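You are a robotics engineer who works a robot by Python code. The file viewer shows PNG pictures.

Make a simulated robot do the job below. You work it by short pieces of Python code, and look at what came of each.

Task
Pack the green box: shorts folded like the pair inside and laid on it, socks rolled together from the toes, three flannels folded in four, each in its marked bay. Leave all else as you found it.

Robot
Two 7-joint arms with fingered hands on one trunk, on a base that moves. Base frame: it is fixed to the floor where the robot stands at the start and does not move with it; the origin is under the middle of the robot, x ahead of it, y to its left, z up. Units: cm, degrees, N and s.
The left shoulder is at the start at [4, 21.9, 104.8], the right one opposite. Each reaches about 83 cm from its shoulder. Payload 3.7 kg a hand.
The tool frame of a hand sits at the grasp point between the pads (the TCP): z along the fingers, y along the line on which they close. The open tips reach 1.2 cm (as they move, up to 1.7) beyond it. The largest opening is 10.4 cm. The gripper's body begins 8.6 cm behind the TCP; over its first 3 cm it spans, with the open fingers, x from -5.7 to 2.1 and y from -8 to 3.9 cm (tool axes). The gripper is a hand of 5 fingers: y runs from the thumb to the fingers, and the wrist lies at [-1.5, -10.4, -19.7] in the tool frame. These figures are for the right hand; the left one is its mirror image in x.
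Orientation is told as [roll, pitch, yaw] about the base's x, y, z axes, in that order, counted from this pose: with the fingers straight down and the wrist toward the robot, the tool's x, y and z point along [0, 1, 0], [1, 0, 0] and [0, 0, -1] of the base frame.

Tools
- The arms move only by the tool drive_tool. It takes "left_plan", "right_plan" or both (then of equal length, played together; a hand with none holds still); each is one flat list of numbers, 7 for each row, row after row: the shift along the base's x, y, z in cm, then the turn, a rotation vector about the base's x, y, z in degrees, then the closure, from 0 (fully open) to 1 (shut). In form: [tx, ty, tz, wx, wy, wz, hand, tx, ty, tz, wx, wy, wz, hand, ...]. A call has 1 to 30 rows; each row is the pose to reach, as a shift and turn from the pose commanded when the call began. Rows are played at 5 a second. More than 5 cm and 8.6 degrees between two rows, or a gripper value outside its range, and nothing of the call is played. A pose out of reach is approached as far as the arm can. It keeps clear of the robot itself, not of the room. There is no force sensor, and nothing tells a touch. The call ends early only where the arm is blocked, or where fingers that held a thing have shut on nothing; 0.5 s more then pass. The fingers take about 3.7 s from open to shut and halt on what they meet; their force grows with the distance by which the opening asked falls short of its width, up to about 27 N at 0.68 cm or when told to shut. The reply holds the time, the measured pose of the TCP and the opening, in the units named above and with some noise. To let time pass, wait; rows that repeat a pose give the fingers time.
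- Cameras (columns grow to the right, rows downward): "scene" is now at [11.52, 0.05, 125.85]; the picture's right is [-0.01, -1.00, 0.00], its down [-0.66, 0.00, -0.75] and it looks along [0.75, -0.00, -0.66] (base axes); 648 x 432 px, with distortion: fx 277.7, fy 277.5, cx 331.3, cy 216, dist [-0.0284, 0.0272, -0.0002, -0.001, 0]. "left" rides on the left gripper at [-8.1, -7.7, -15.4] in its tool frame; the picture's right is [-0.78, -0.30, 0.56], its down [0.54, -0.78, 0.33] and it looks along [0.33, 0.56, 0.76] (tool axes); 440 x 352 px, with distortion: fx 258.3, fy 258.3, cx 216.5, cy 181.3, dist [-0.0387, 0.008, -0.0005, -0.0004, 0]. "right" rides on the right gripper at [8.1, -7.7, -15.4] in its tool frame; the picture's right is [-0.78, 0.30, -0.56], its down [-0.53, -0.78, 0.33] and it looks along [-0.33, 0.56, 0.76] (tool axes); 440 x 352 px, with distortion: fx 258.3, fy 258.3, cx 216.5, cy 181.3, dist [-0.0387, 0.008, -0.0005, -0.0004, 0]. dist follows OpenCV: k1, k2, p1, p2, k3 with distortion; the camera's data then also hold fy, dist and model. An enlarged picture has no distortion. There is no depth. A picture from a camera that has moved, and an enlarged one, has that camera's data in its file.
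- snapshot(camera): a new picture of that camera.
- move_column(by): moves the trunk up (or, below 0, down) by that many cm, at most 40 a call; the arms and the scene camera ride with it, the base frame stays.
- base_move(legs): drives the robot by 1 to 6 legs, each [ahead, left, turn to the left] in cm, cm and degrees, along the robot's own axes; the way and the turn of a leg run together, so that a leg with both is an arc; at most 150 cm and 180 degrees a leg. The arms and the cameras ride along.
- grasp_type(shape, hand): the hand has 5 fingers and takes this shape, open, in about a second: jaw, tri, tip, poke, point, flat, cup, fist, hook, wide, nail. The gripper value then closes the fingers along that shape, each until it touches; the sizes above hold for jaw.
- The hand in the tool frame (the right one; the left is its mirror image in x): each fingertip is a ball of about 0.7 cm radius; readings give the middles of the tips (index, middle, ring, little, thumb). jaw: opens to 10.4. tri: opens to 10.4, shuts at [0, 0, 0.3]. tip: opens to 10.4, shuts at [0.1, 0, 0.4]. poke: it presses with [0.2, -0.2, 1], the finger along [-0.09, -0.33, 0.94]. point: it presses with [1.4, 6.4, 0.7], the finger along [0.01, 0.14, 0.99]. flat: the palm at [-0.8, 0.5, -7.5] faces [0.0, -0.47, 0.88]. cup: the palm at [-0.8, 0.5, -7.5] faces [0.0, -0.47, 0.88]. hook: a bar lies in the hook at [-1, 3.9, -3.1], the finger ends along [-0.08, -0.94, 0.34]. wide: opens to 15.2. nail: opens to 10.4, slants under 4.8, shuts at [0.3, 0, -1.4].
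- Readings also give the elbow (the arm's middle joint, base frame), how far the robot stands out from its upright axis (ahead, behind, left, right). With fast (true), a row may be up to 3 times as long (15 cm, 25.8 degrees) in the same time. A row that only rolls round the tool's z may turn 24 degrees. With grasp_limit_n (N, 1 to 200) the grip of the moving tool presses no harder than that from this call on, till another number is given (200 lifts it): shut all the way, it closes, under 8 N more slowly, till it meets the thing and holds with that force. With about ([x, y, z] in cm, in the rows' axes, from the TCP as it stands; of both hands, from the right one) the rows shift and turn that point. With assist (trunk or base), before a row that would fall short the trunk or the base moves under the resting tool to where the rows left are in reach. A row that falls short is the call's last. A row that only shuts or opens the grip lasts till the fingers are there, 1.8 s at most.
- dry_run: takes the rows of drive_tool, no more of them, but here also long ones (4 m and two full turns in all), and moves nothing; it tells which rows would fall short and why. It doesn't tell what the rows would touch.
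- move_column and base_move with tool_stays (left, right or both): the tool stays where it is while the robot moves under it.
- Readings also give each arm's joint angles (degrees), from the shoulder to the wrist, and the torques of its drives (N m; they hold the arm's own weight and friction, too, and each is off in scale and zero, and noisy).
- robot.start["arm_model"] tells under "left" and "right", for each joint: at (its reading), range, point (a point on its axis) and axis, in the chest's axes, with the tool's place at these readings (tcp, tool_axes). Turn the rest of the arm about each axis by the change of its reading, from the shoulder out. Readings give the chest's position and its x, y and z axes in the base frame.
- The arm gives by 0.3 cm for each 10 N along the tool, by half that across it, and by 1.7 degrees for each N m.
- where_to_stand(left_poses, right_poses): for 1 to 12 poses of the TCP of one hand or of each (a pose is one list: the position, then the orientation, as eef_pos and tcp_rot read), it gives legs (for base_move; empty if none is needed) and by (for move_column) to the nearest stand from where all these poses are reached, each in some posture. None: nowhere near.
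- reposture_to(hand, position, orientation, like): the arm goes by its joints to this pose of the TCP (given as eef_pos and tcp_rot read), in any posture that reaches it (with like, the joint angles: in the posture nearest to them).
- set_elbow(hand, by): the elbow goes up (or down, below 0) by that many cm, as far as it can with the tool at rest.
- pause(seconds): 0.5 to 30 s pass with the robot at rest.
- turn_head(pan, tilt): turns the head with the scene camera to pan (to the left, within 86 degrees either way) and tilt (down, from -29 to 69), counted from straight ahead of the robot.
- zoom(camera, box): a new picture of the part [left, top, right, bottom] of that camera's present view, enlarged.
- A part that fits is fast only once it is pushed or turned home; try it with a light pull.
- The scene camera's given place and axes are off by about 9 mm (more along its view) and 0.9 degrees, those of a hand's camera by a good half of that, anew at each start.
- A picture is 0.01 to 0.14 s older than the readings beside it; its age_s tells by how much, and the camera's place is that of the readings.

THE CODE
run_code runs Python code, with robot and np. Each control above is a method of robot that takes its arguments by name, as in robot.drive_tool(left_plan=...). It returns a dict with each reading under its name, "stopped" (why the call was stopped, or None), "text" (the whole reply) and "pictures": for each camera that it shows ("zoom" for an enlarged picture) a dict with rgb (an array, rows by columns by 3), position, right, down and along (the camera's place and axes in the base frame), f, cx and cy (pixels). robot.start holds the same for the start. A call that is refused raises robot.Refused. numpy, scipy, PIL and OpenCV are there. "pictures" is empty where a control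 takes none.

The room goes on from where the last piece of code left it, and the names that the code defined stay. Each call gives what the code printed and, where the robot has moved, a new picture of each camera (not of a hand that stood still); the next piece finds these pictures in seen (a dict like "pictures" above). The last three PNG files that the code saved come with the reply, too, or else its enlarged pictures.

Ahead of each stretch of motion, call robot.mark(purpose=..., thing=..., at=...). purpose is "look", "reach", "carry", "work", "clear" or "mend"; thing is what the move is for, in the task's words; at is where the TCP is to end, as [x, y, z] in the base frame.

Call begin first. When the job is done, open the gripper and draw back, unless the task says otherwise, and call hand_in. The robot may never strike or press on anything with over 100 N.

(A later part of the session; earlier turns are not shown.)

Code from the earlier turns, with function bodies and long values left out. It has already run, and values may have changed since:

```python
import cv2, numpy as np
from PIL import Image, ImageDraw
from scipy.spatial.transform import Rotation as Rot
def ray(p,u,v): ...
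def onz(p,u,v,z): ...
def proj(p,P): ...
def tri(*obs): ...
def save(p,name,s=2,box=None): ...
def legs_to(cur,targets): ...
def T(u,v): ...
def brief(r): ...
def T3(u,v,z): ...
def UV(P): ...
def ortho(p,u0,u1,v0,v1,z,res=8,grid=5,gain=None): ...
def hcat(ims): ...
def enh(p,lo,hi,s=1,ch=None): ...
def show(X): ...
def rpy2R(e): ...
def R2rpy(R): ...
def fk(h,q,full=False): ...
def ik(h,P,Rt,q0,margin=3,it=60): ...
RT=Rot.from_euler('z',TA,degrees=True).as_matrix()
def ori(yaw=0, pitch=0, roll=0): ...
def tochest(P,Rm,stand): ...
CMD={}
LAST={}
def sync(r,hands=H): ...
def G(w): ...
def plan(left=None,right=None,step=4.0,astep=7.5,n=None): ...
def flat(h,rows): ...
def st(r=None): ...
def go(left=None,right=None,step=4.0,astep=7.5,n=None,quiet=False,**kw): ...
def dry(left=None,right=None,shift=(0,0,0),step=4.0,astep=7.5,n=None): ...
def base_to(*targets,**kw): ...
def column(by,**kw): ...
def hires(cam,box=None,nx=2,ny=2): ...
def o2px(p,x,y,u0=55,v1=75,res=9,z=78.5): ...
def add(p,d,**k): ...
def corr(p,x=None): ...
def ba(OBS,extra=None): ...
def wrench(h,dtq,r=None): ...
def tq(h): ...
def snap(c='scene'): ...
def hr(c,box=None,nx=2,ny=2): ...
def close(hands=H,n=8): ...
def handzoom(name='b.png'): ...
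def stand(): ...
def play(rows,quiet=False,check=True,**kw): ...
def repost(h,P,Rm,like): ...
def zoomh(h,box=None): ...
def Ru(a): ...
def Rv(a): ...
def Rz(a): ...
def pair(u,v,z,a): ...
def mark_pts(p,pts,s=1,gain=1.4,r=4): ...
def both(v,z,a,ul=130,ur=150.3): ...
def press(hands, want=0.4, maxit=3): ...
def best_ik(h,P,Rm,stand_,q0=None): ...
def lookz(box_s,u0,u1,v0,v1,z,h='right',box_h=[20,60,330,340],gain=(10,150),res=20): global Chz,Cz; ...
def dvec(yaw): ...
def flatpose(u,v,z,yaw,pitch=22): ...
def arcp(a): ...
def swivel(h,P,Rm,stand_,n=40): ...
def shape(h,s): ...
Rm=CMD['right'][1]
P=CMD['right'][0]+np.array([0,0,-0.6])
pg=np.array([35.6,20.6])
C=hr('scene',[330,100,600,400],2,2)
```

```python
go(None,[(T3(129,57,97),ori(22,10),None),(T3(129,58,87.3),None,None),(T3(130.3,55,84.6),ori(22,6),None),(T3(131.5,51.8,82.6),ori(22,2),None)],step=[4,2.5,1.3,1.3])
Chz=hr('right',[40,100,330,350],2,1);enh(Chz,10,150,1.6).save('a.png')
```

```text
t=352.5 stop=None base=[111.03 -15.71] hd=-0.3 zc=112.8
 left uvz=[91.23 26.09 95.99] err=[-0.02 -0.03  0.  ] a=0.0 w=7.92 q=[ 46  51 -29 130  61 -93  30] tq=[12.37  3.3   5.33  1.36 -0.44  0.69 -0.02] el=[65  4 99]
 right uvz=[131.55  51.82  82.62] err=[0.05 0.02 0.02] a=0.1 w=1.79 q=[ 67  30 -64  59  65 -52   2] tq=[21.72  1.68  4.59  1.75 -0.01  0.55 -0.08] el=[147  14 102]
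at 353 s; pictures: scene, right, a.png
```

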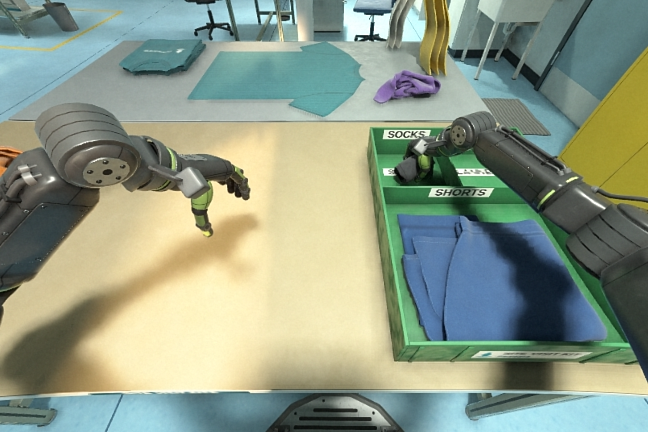

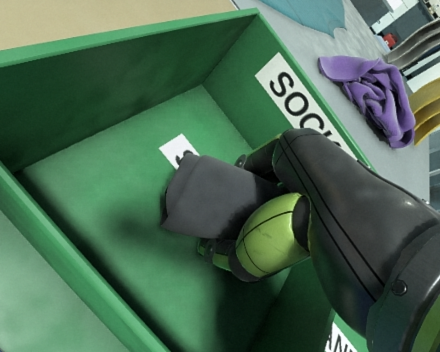

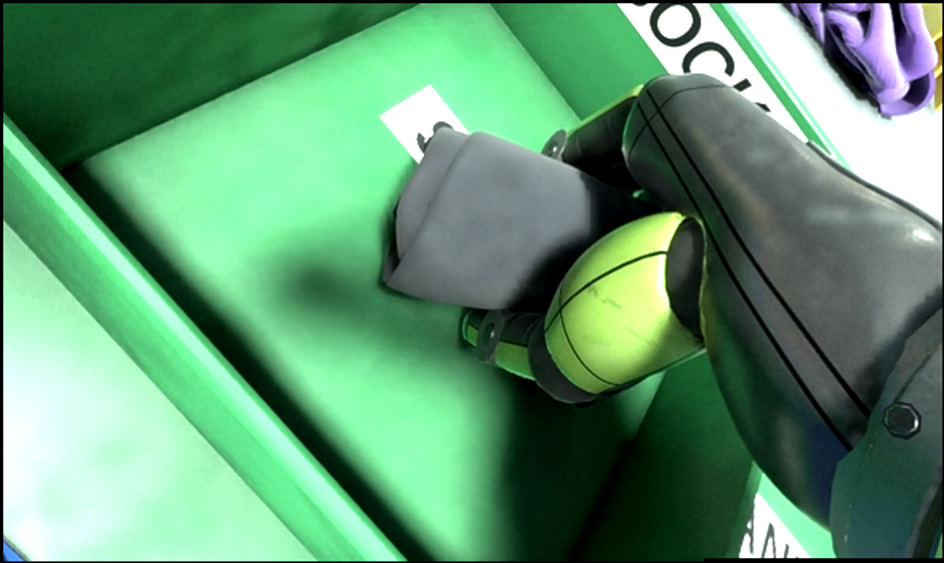

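```python
robot.mark(purpose='clear',thing='socks',at=list(T3(131,46,98)))
go(None,[(T3(131.3,52.6,82.6),None,G(8.3)),(T3(131.3,52.6,90),None,None),(T3(132,47,98),ori(22,4),None)],step=[1,2.5,3.5],n=[12,0,0])
Chz=hr('right',[60,100,330,350],2,1);Cz=hr('scene',[375,130,455,200],1,1);hcat([enh(Chz,10,150,1.3),enh(Cz,10,150,1.3)]).save('a.png')
```

```text
t=359.5 stop=None base=[111.03 -15.71] hd=-0.3 zc=112.6
 left uvz=[91.25 26.09 95.99] err=[ 0.   -0.03  0.  ] a=0.0 w=7.92 q=[ 46  51 -29 130  61 -93  30] tq=[12.13  3.15  5.06  1.19 -0.51  0.65 -0.07] el=[65  4 99]
 right uvz=[132.09  46.96  98.01] err=[ 0.09 -0.04  0.01] a=0.2 w=8.35 q=[ 77  42 -61  82  67 -69  14] tq=[20.77  1.11  5.65  0.65 -0.3   0.78  0.  ] el=[152  13 108]
at 360 s; pictures: scene, right, a.png
```

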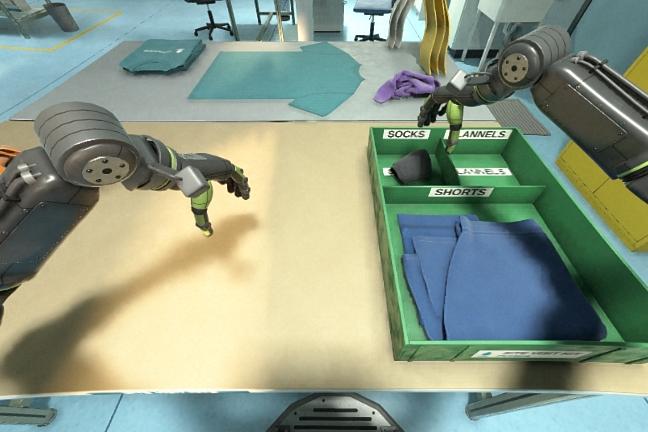

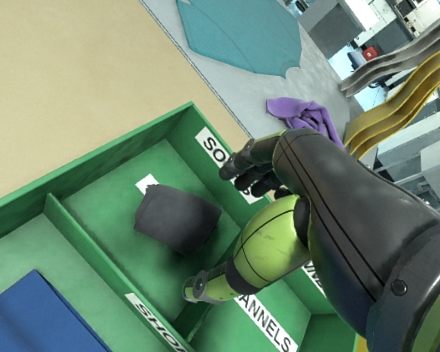

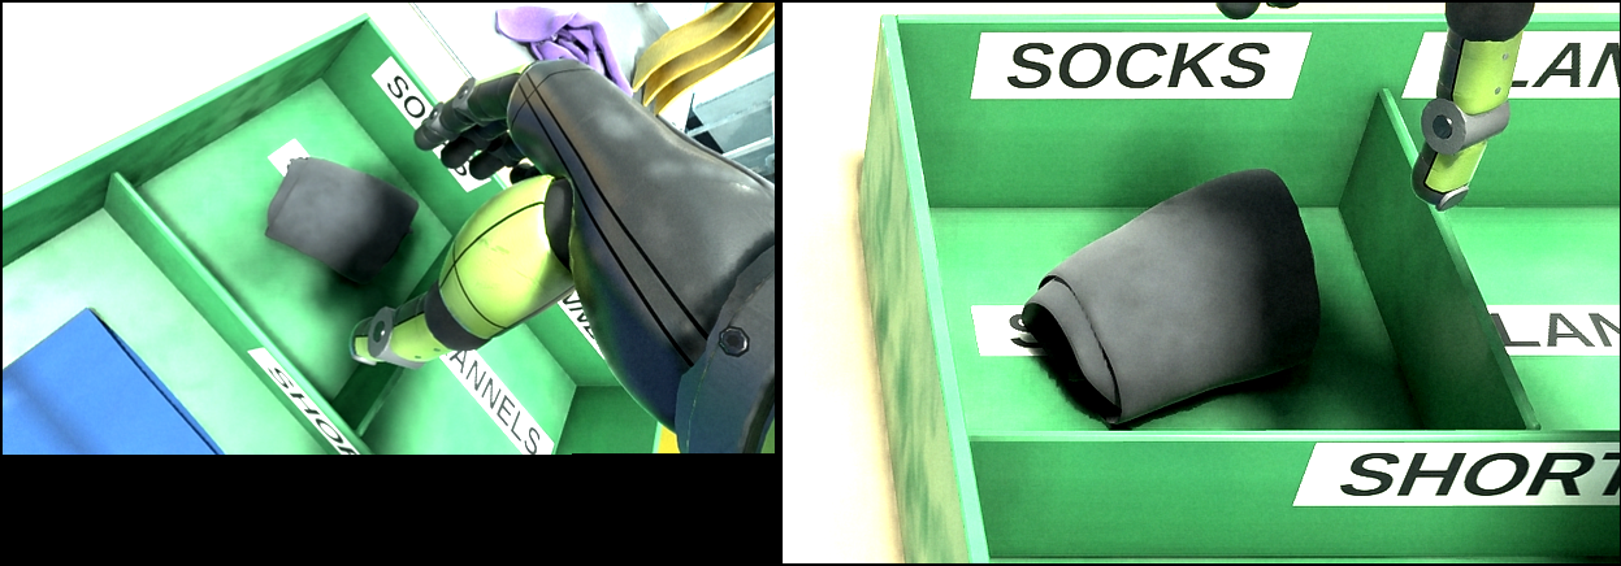

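```python
robot.mark(purpose='reach',thing='flannel',at=list(T3(48,52,90)))
base_to((100,-24,0),(48,-22,0));st()
C=hr('scene',[140,90,480,330],3,2)
ortho(C,0,75,0,75,82,res=12).save('a.png')
```

```text
t=364.2 stop=None base=[ 45.48 -21.88] hd=-0.1 zc=112.6
 left uvz=[26.37 19.83 95.95] err=[0. 0. 0.] a=0.0 w=7.92 q=[ 46  51 -29 130  61 -93  30] tq=[11.88  3.83  5.31  1.36 -0.41  0.71 -0.04] el=[ 0 -2 99]
 right uvz=[67.16 40.67 97.98] err=[0. 0. 0.] a=0.0 w=8.35 q=[ 77  41 -61  82  67 -69  14] tq=[20.62  1.44  5.85  0.55 -0.31  0.69 -0.01] el=[ 88   6 108]
at 364 s; pictures: scene, right, left, a.png
```

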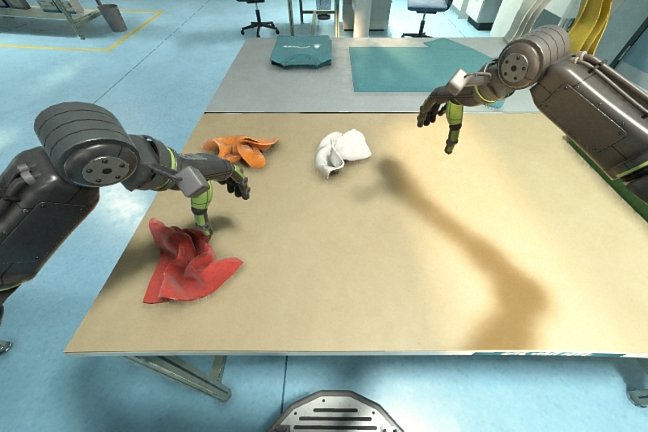

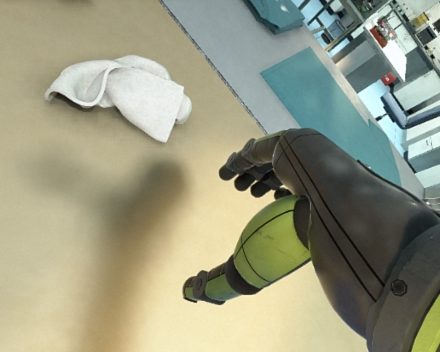

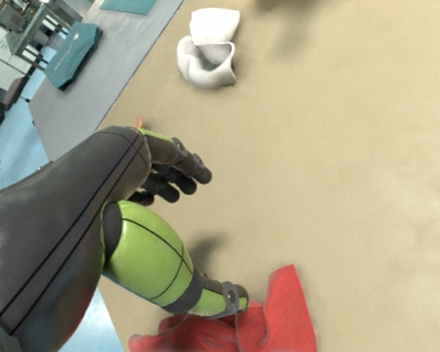

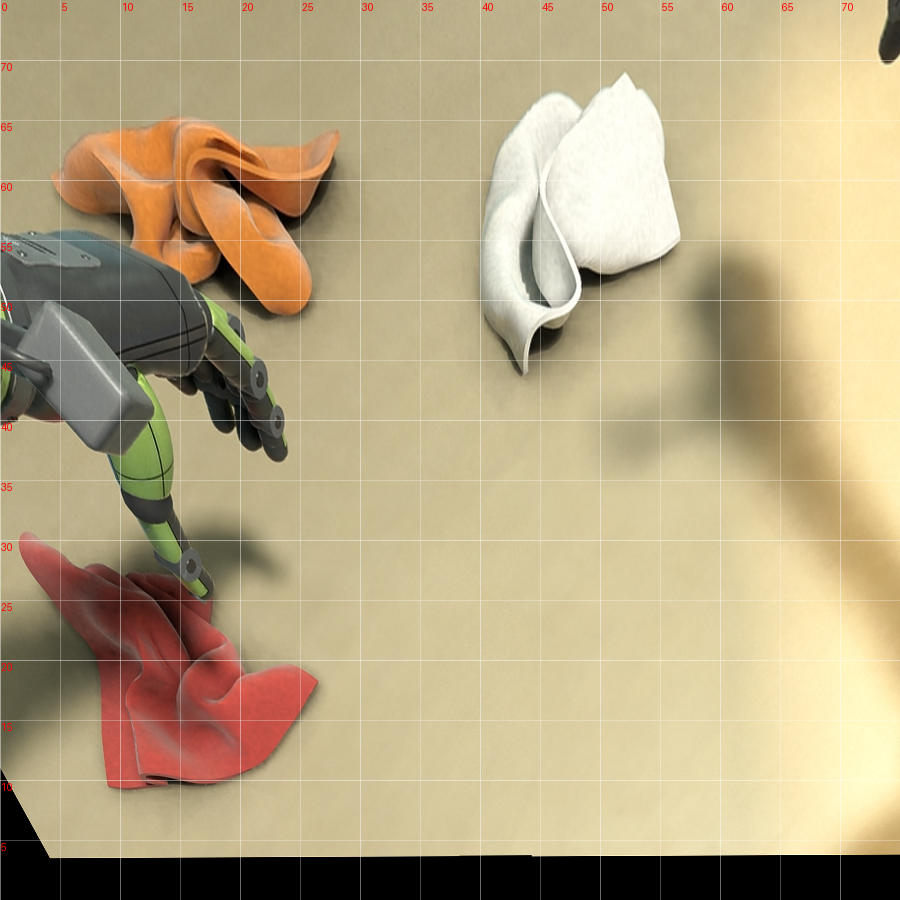

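```python
Ws=hr('scene',[302,122,386,185],1,1);Wr=hr('right',[35,30,205,166],1,1);Wl=hr('left',[150,0,270,96],1,1)
enh(Ws,80,255,2).save('a.png');enh(Wr,60,255,2.4).save('b.png');enh(Wl,60,255,2.4).save('c.png')
```

```text
at 364 s; pictures: a.png, b.png, c.png
```

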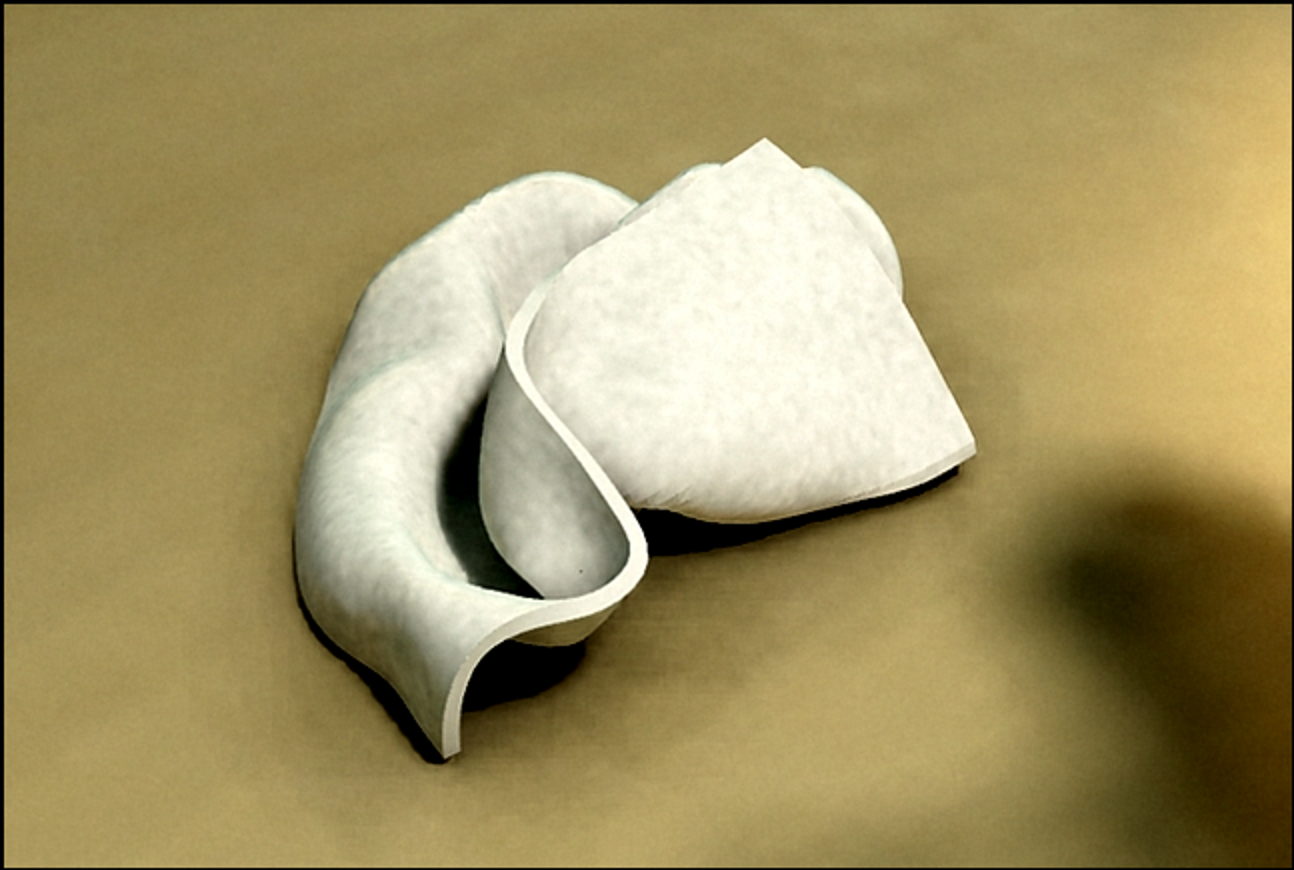

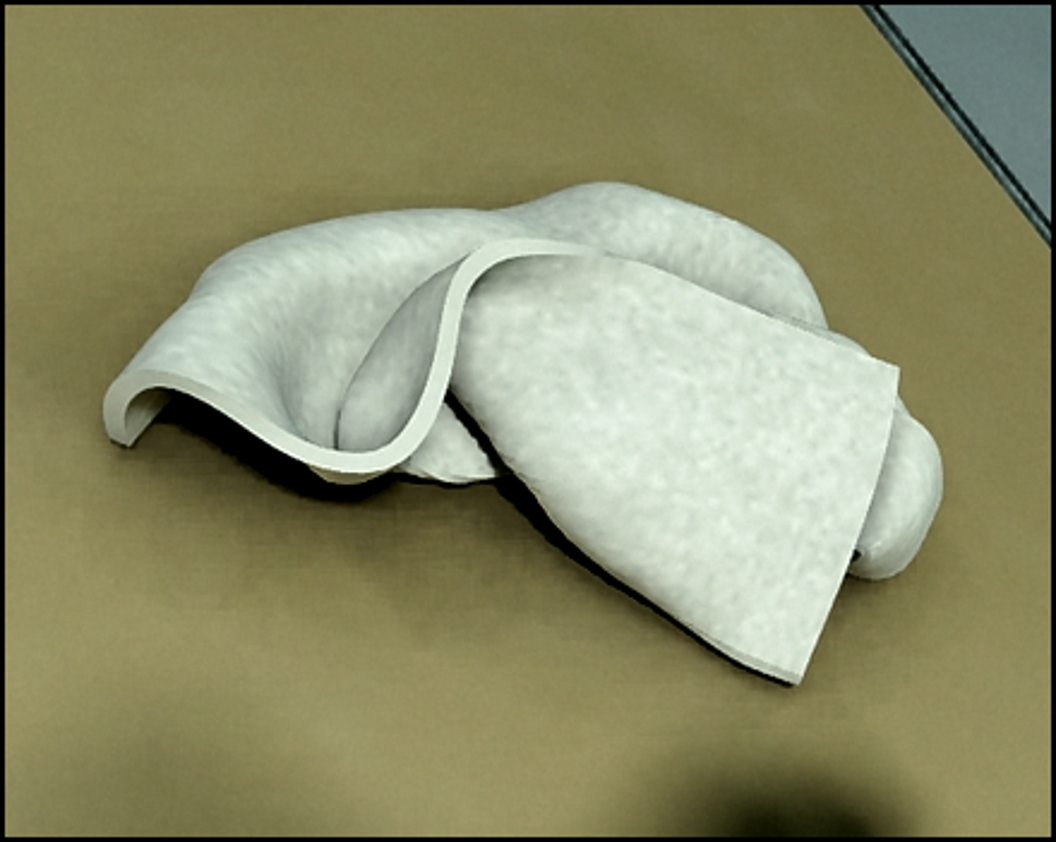

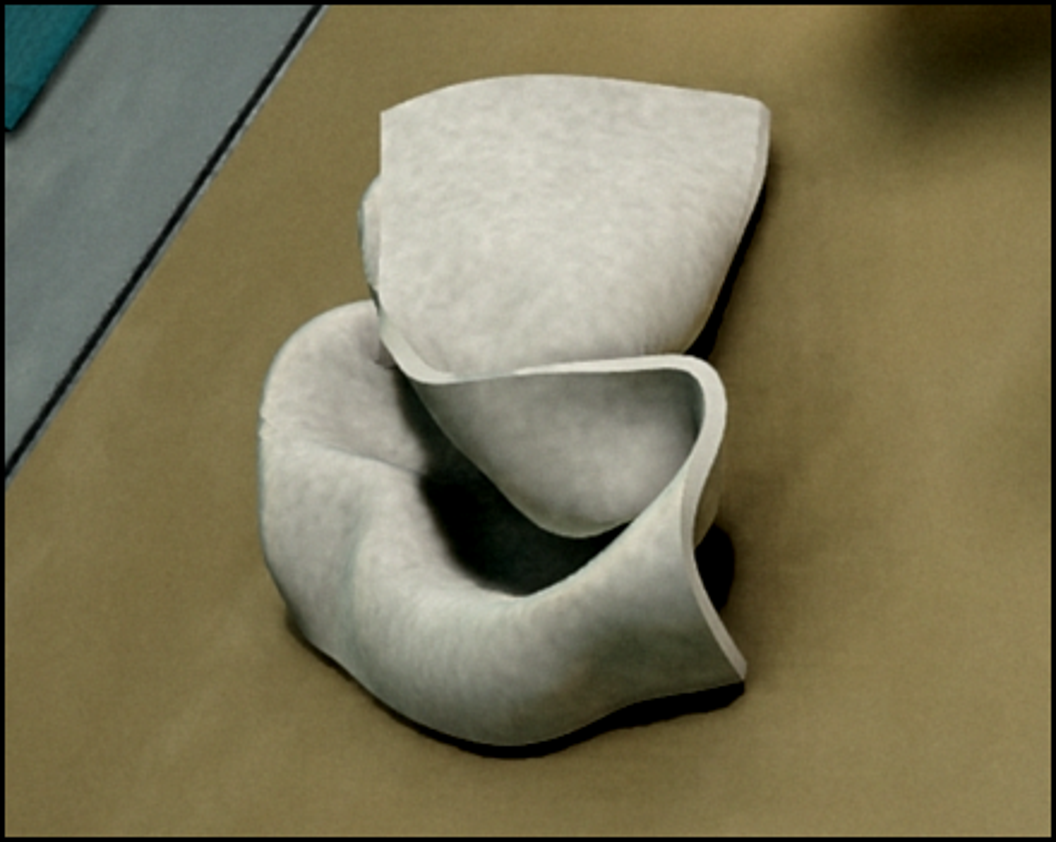

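```python
def t3(s_=None,r_=None,l_=None,ss=2,sr=2.4,sl=2.4,name=''):
    ob=[]
    if s_:ob.append((Ws,s_[0]/ss,s_[1]/ss))
    if r_:ob.append((Wr,r_[0]/sr,r_[1]/sr))
    if l_:ob.append((Wl,l_[0]/sl,l_[1]/sl))
    X,e=tri(*ob);o=np.r_[UV(X),X[2]];print(name,o,e);return o
a=t3((451,755),(120,442),(745,678),name='A')
b=t3((765,139),(899,368),(381,113),name='B')
t3((974,452),(799,683),(768,108),name='knee')
t3((510,628),(150,378),(690,540),name='e1')
t3((638,560),(360,463),(712,380),name='e2')
t3((515,340),(480,255),(420,377),name='e3')
t3((620,228),(640,262),(380,310),name='e4')
t3((390,680),None,(600,712),name='otheredgeA')
```

```text
A [43.85 45.83 80.17] [0.11, 0.04, 0.09]
B [51.61 62.33 86.17] [0.08, 0.04, 0.05]
knee [56.88 56.05 81.3 ] [0.12, 0.15, 0.12]
e1 [44.92 45.57 83.92] [0.37, 0.14, 0.26]
e2 [48.13 48.01 84.  ] [0.2, 0.01, 0.19]
e3 [45.23 53.09 86.38] [0.22, 0.4, 0.2]
e4 [47.04 56.76 86.6 ] [0.88, 0.37, 0.58]
otheredgeA [42.16 49.55 79.63] [0.26, 0.26]
at 364 s; pictures: none, as the robot has not moved
```

```python
def frame(zt,yt):
    z=np.array(zt,float);z/=np.linalg.norm(z);y=np.array(yt,float);y-=z*(y@z);y/=np.linalg.norm(y)
    return RT@np.stack([np.cross(y,z),y,z],1)
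def tv(*a): return RT@np.array(a,float)
Rg=frame((-0.2,0.79,-0.57),(-0.68,0.0,0.73));Pg=T3(43.6,47.7,82.9)
print(RT.T@Rg)
pre=Pg+tv(1.2,-5.5,0.3)
go([(T3(40,34,91),Rot.from_rotvec(0.6*Rot.from_matrix(Rg@CMD['left'][1].T).as_rotvec()).as_matrix()@CMD['left'][1],G(4.5)),(pre,Rg,G(3.2))],[(T3(76,32,100),ori(30,10),G(6)),None],step=4,astep=8.3)
Wl=hr('left',[130,90,330,290],1,1);Ws=hr('scene',[282,132,386,210],1,1)
pts=[Pg,Pg+2.3*Rg[:,1],Pg-2.3*Rg[:,1],T3(*a)]
hcat([mark_pts(Wl,pts,gain=1),mark_pts(Ws,pts,gain=1)]).save('a.png')
```

```text
[[-0.61 -0.77 -0.2 ]
 [-0.56  0.23  0.79]
 [-0.56  0.59 -0.57]]
t=367.8 stop=None base=[ 45.48 -21.88] hd=-0.1 zc=112.6
 left uvz=[44.93 42.21 83.17] err=[ 0.13  0.01 -0.03] a=0.2 w=3.31 q=[ 48 -14 -64  45 -47 -91 132] tq=[16.66 -4.89  2.1   4.72 -1.26 -0.18 -0.11] el=[34  5 93]
 right uvz=[ 76.09  31.98 100.  ] err=[ 0.09 -0.02  0.  ] a=0.3 w=6.08 q=[ 68  65 -52  99  84 -63   0] tq=[15.17  3.48  5.75  0.28 -0.11  0.74 -0.07] el=[ 96  -4 108]
at 368 s; pictures: scene, right, left, a.png
```

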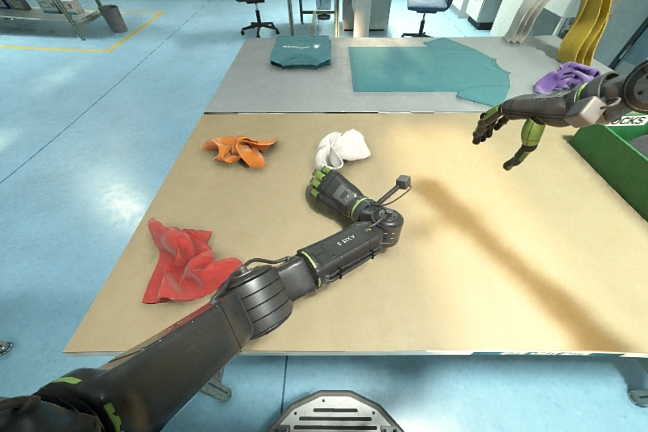

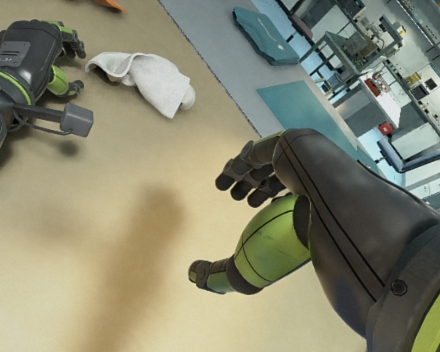

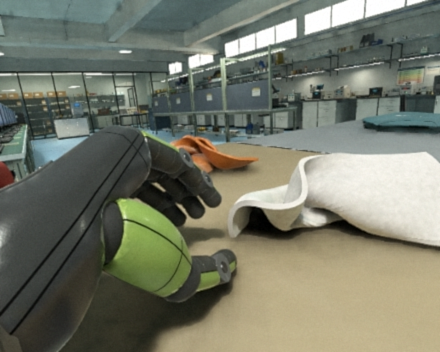

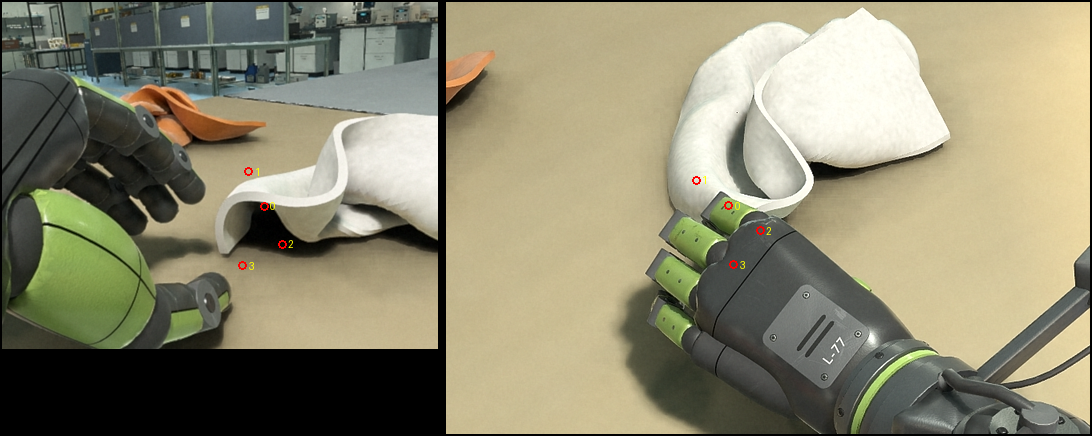

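```python
Pg=T3(43.1,48.3,83.2)
go([(Pg,None,None)],None,step=1.5,quiet=True)
ok=close(['left'],6);print(LAST['left_fingertips'])
Wl=hr('left',[130,90,330,290],1,1);Image.fromarray(Wl['rgb']).save('a.png')
```

```text
Traceback (most recent call last):
  File "code96", line 3, in <module>
    go([(Pg,None,None)],None,step=1.5,quiet=True)
    ~~^^^^^^^^^^^^^^^^^^^^^^^^^^^^^^^^^^^^^^^^^^^
  File "code12", line 51, in go
    def go(left=None,right=None,step=4.0,astep=7.5,n=None,quiet=False,**kw): return play(plan(left,right,step,astep,n),quiet,**kw)
                                                                                    ~~~~^^^^^^^^^^^^^^^^^^^^^^^^^^^^^^^^^^^^^^^^^^
  File "code34", line 9, in play
    if not t.startswith('every'): raise RuntimeError('DRY %d rows: '%N+t.split('fingertips')[0])
                                  ^^^^^^^^^^^^^^^^^^^^^^^^^^^^^^^^^^^^^^^^^^^^^^^^^^^^^^^^^^^^^^
RuntimeError: DRY 5 rows: left hand would fall short: row 4, 5 (row 4: the arm would meet the robot's body; short by 0.3 cm and 0.0 degrees; the last pose is in reach with the trunk moved by -5.0 cm; with assist the robot looks for a place from which the rows are in reach)
left
at 368 s; pictures: scene
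```

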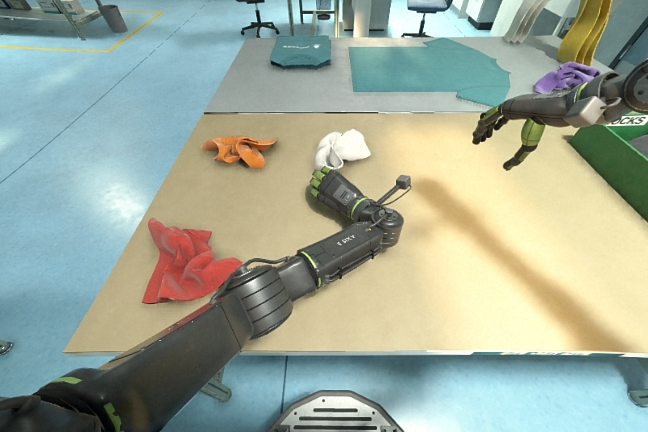

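```python
P0=CMD['left'][0].copy()
base_to((51,-19,0),tool_stays='left');print(CMD['left'][0]-P0)
go([(Pg,Rg,None)],None,step=1.5,quiet=True)
Wl0=hr('left',[130,90,330,290],1,1)
ok=close(['left'],6);print(LAST['left_fingertips'])
Wl=hr('left',[130,90,330,290],1,1);hcat([Image.fromarray(Wl0['rgb']),Image.fromarray(Wl['rgb'])]).save('a.png')
```

```text
[ 0.05 -0.06 -0.03]
t=374.1 stop=None base=[ 51.56 -19.91] hd=0.1 zc=112.6
 left uvz=[43.07 48.32 83.2 ] err=[-0.03  0.02  0.  ] a=0.4 w=0.39 q=[ 54  -2 -74  51 -33 -90 135] tq=[18.13 -3.36  3.25  3.48 -1.3  -0.24 -0.09] el=[33 10 94]
 right uvz=[ 81.38  34.92 100.01] err=[-0.04 -0.03  0.04] a=0.1 w=6.08 q=[ 68  66 -51 100  84 -62   0] tq=[14.75  4.1   6.13  0.28 -0.05  0.84  0.03] el=[101  -1 108]
[[-0.88, 1.03, 0.41], [1.0, 0.77, 0.33], [2.88, 0.44, 0.1], [4.24, 0.72, -1.24], [-0.31, -0.14, -0.03]]
at 374 s; pictures: scene, right, left, a.png
```

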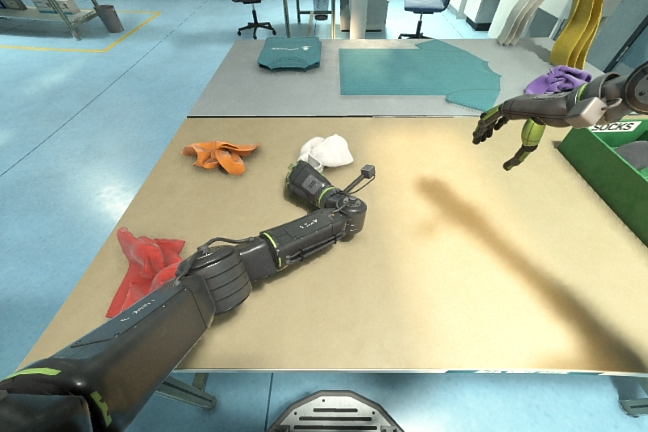

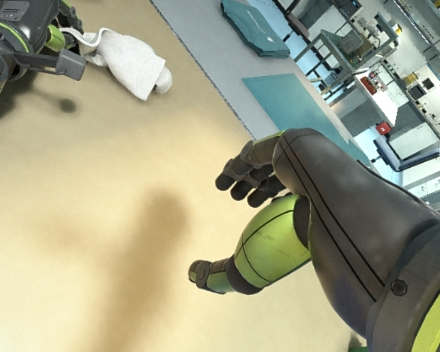

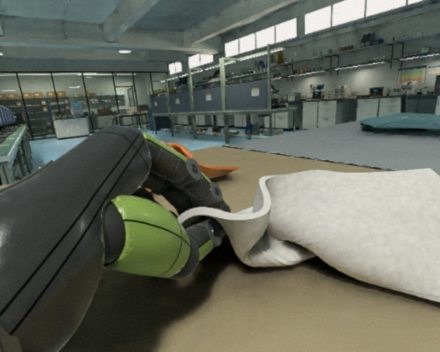

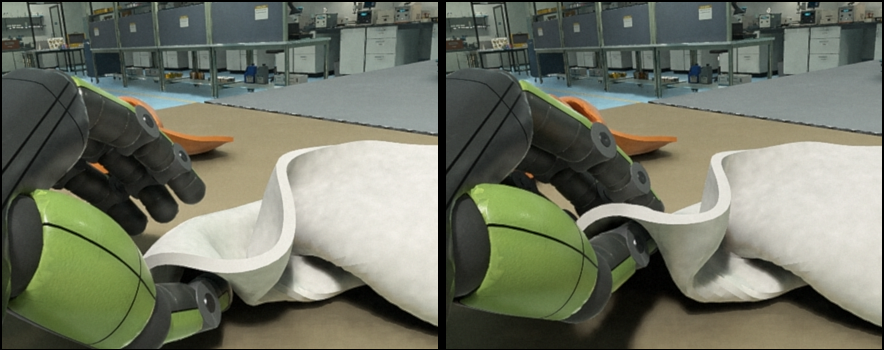

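```python
robot.mark(purpose='work',thing='flannel',at=list(T3(36,27,100)))
go([(T3(42,45,89),None,None),(T3(35,28,99),ori(-15,30,0),None)],None,step=3,astep=7)
def look3(bs,br=None,bl=None,gain=(60,255)):
    global Ws,Wr,Wl
    Ws=hr('scene',bs,1,1);enh(Ws,*gain,2).save('a.png')
    if br: Wr=hr('right',br,1,1);enh(Wr,*gain,2.4).save('b.png')
    if bl: Wl=hr('left',bl,1,1);enh(Wl,*gain,2.4).save('c.png')
def autobox(cam,pts,pad=12):
    p=snap(cam);q=proj(p,pts);W,Hh=(648,432) if cam=='scene' else (440,352)
    lo=np.clip(q.min(0)-pad,0,[W-30,Hh-30]);hi=np.clip(q.max(0)+pad,30,[W,Hh]);return [int(lo[0]),int(lo[1]),int(hi[0]),int(hi[1])]
def cube(u0,u1,v0,v1,z0,z1): return [T3(u,v,z) for u in(u0,u1) for v in(v0,v1) for z in(z0,z1)]
cb=cube(32,56,28,58,81,98)
look3(autobox('scene',cb,4),autobox('right',cb,4),autobox('left',cb,4))
```

```text
t=378.1 stop=None base=[ 51.56 -19.91] hd=0.1 zc=112.6
 left uvz=[34.98 27.99 98.99] err=[-0.02 -0.01 -0.01] a=0.1 w=0.08 q=[ 70  65 -73 138  24 -62  70] tq=[11.97  1.25  6.35  0.97 -0.9   0.34  0.  ] el=[  2  -1 108]
 right uvz=[ 81.3   34.9  100.04] err=[-0.11 -0.05  0.07] a=0.1 w=6.08 q=[ 68  66 -51  99  84 -62   0] tq=[14.66  3.98  6.01 -0.07  0.01  0.82  0.  ] el=[101  -1 108]
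at 379 s; pictures: scene, left, a.png, b.png, c.png
```

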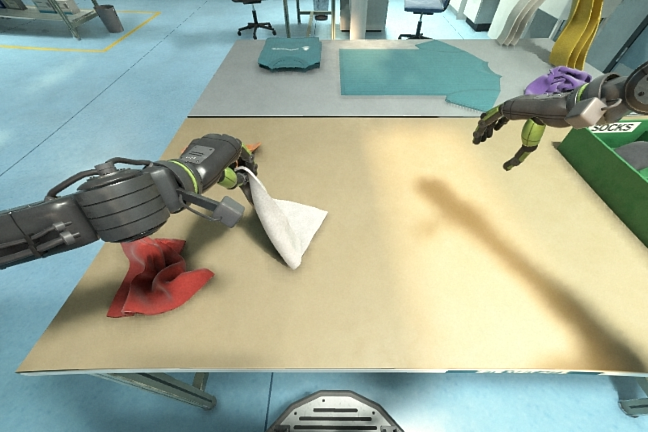

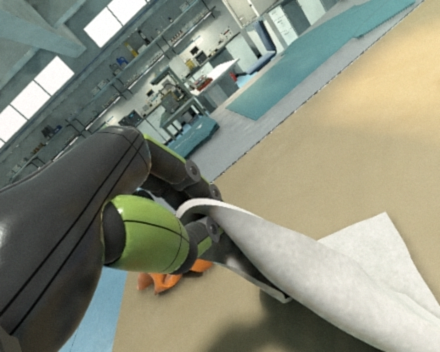

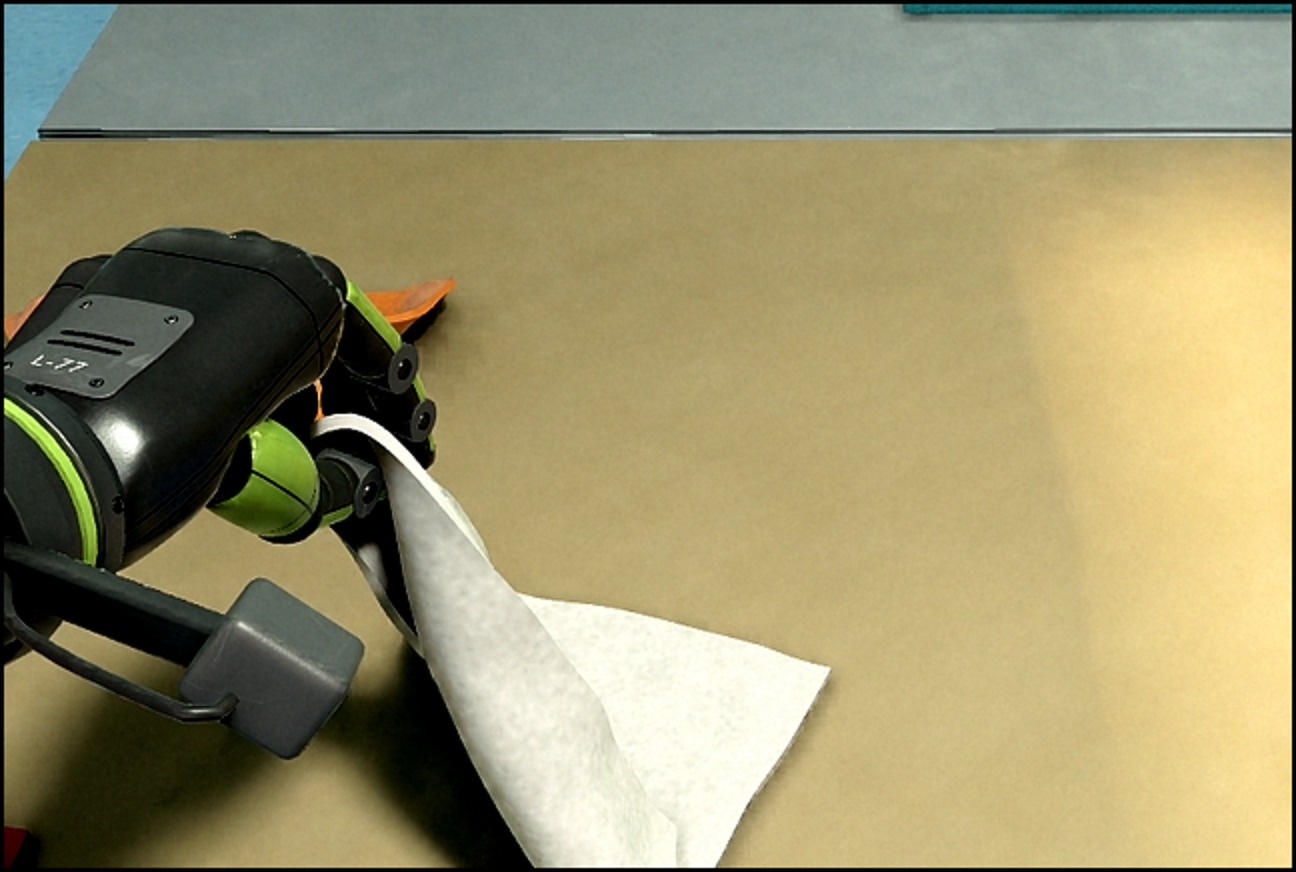

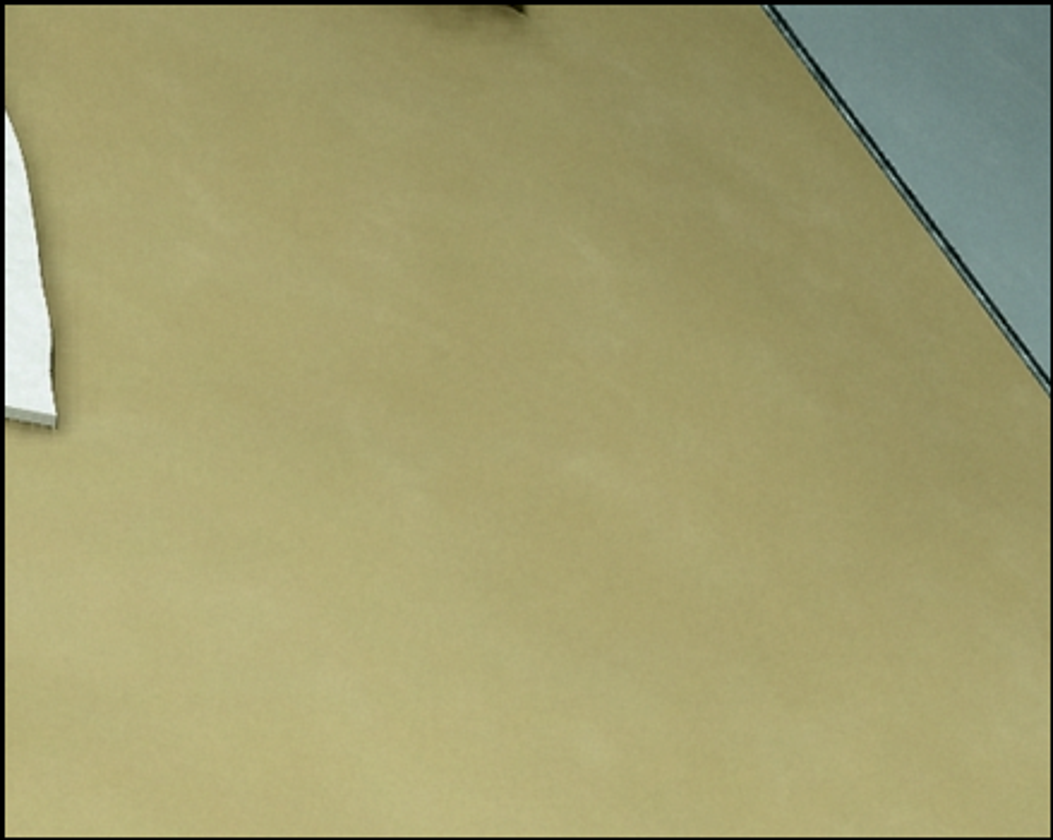

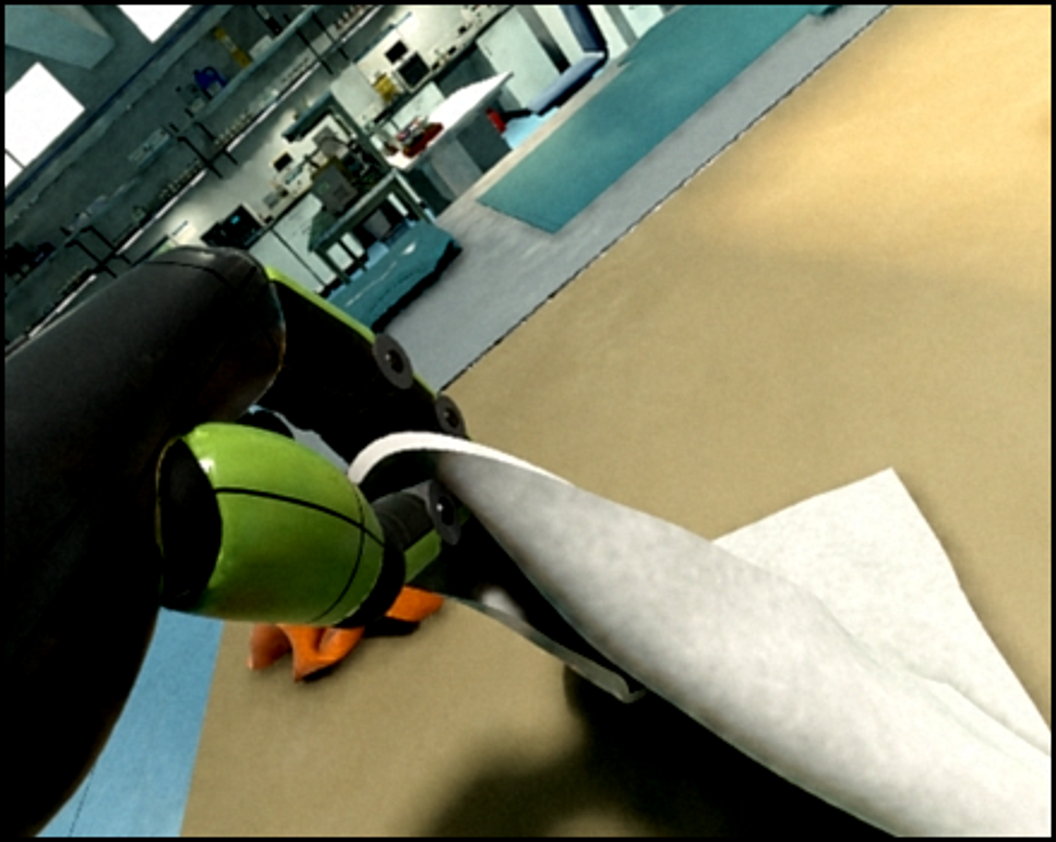

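```python
look3([215,155,365,280],None,[200,170,440,352],gain=(100,255))
print(LAST['left_fingertips'])
```

```text
[[-0.75, 1.15, 0.51], [1.08, 0.67, 0.28], [2.79, 0.36, 0.1], [4.2, 0.45, -1.24], [-0.22, 0.29, -0.07]]
at 379 s; pictures: a.png, c.png
```

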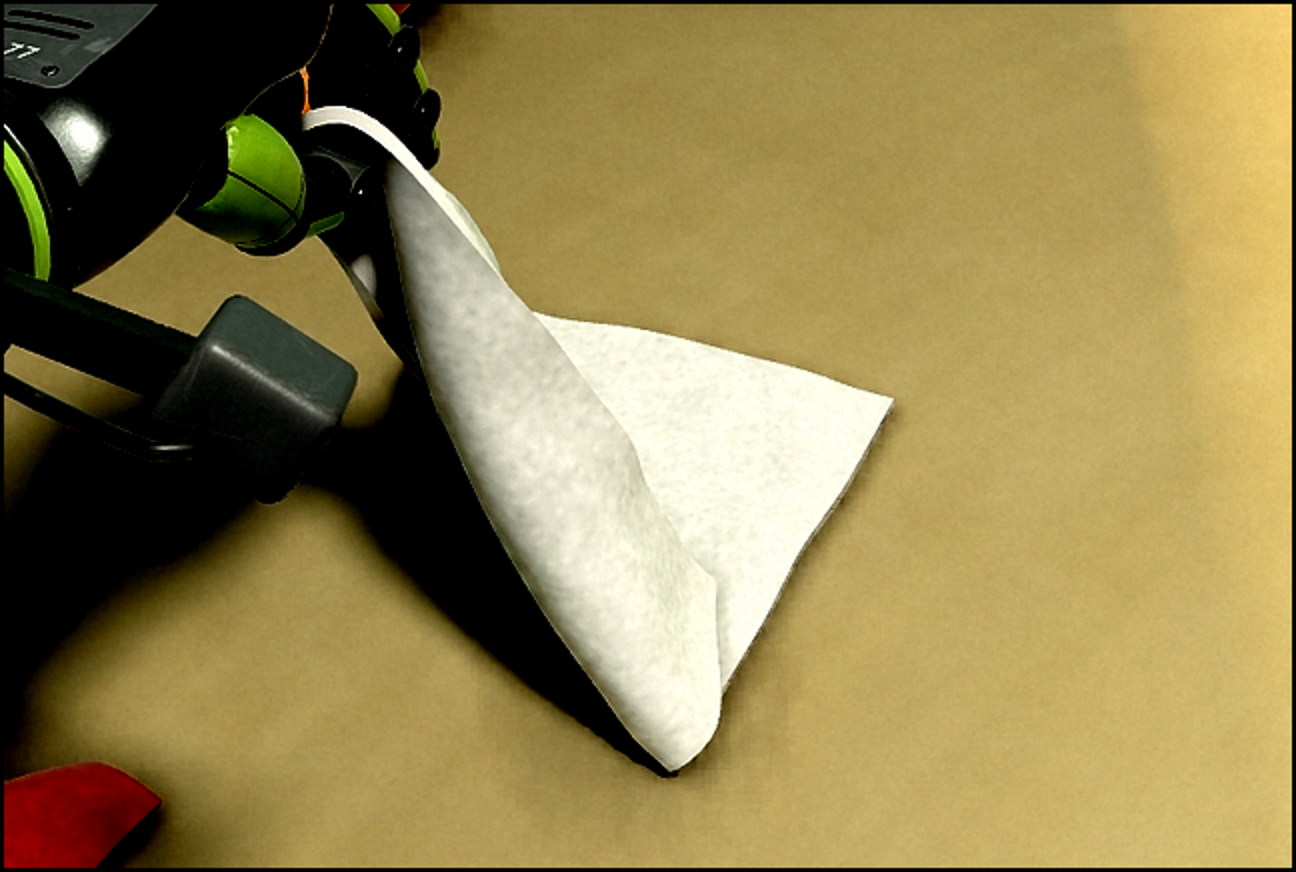

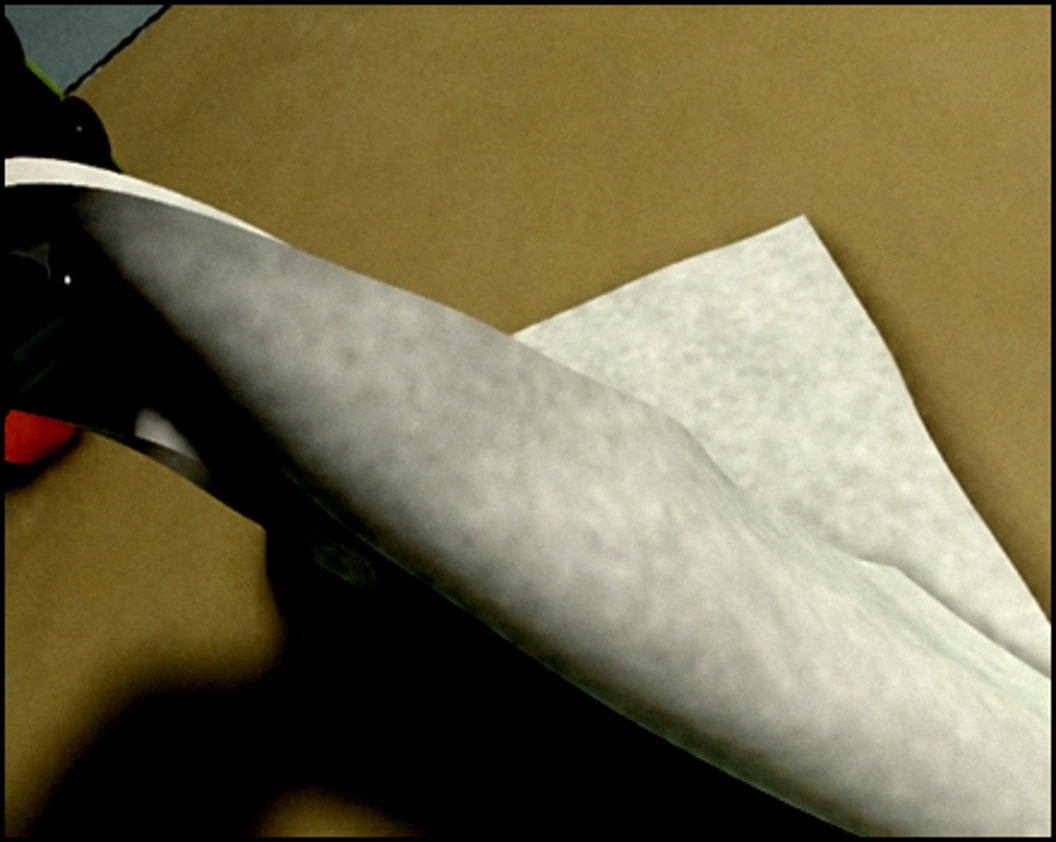

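```python
go([(T3(38,32,113),ori(-25,12,0),None)],[(T3(68,28,101),ori(55,15),G(5))],step=3,astep=7)
robot.pause(seconds=0.5)
cb=cube(28,52,24,42,82,112)
look3(autobox('scene',cb,4),autobox('right',cb,4),None,gain=(40,255))
```

```text
t=381.1 stop=None base=[ 51.56 -19.91] hd=0.1 zc=112.7
 left uvz=[ 38.04  32.04 112.98] err=[ 0.04  0.04 -0.02] a=0.2 w=0.08 q=[ 98  47 -66 108  75 -77  37] tq=[15.25 -0.75  6.51 -0.5  -0.63  0.79 -0.02] el=[  7   7 117]
 right uvz=[ 67.95  27.96 100.99] err=[-0.05 -0.04 -0.01] a=0.2 w=4.99 q=[ 65  60 -49 114  92 -60  -8] tq=[13.67  3.79  5.66  0.08  0.01  0.91 -0.04] el=[100   1 107]
at 384 s; pictures: scene, right, left, a.png, b.png
```

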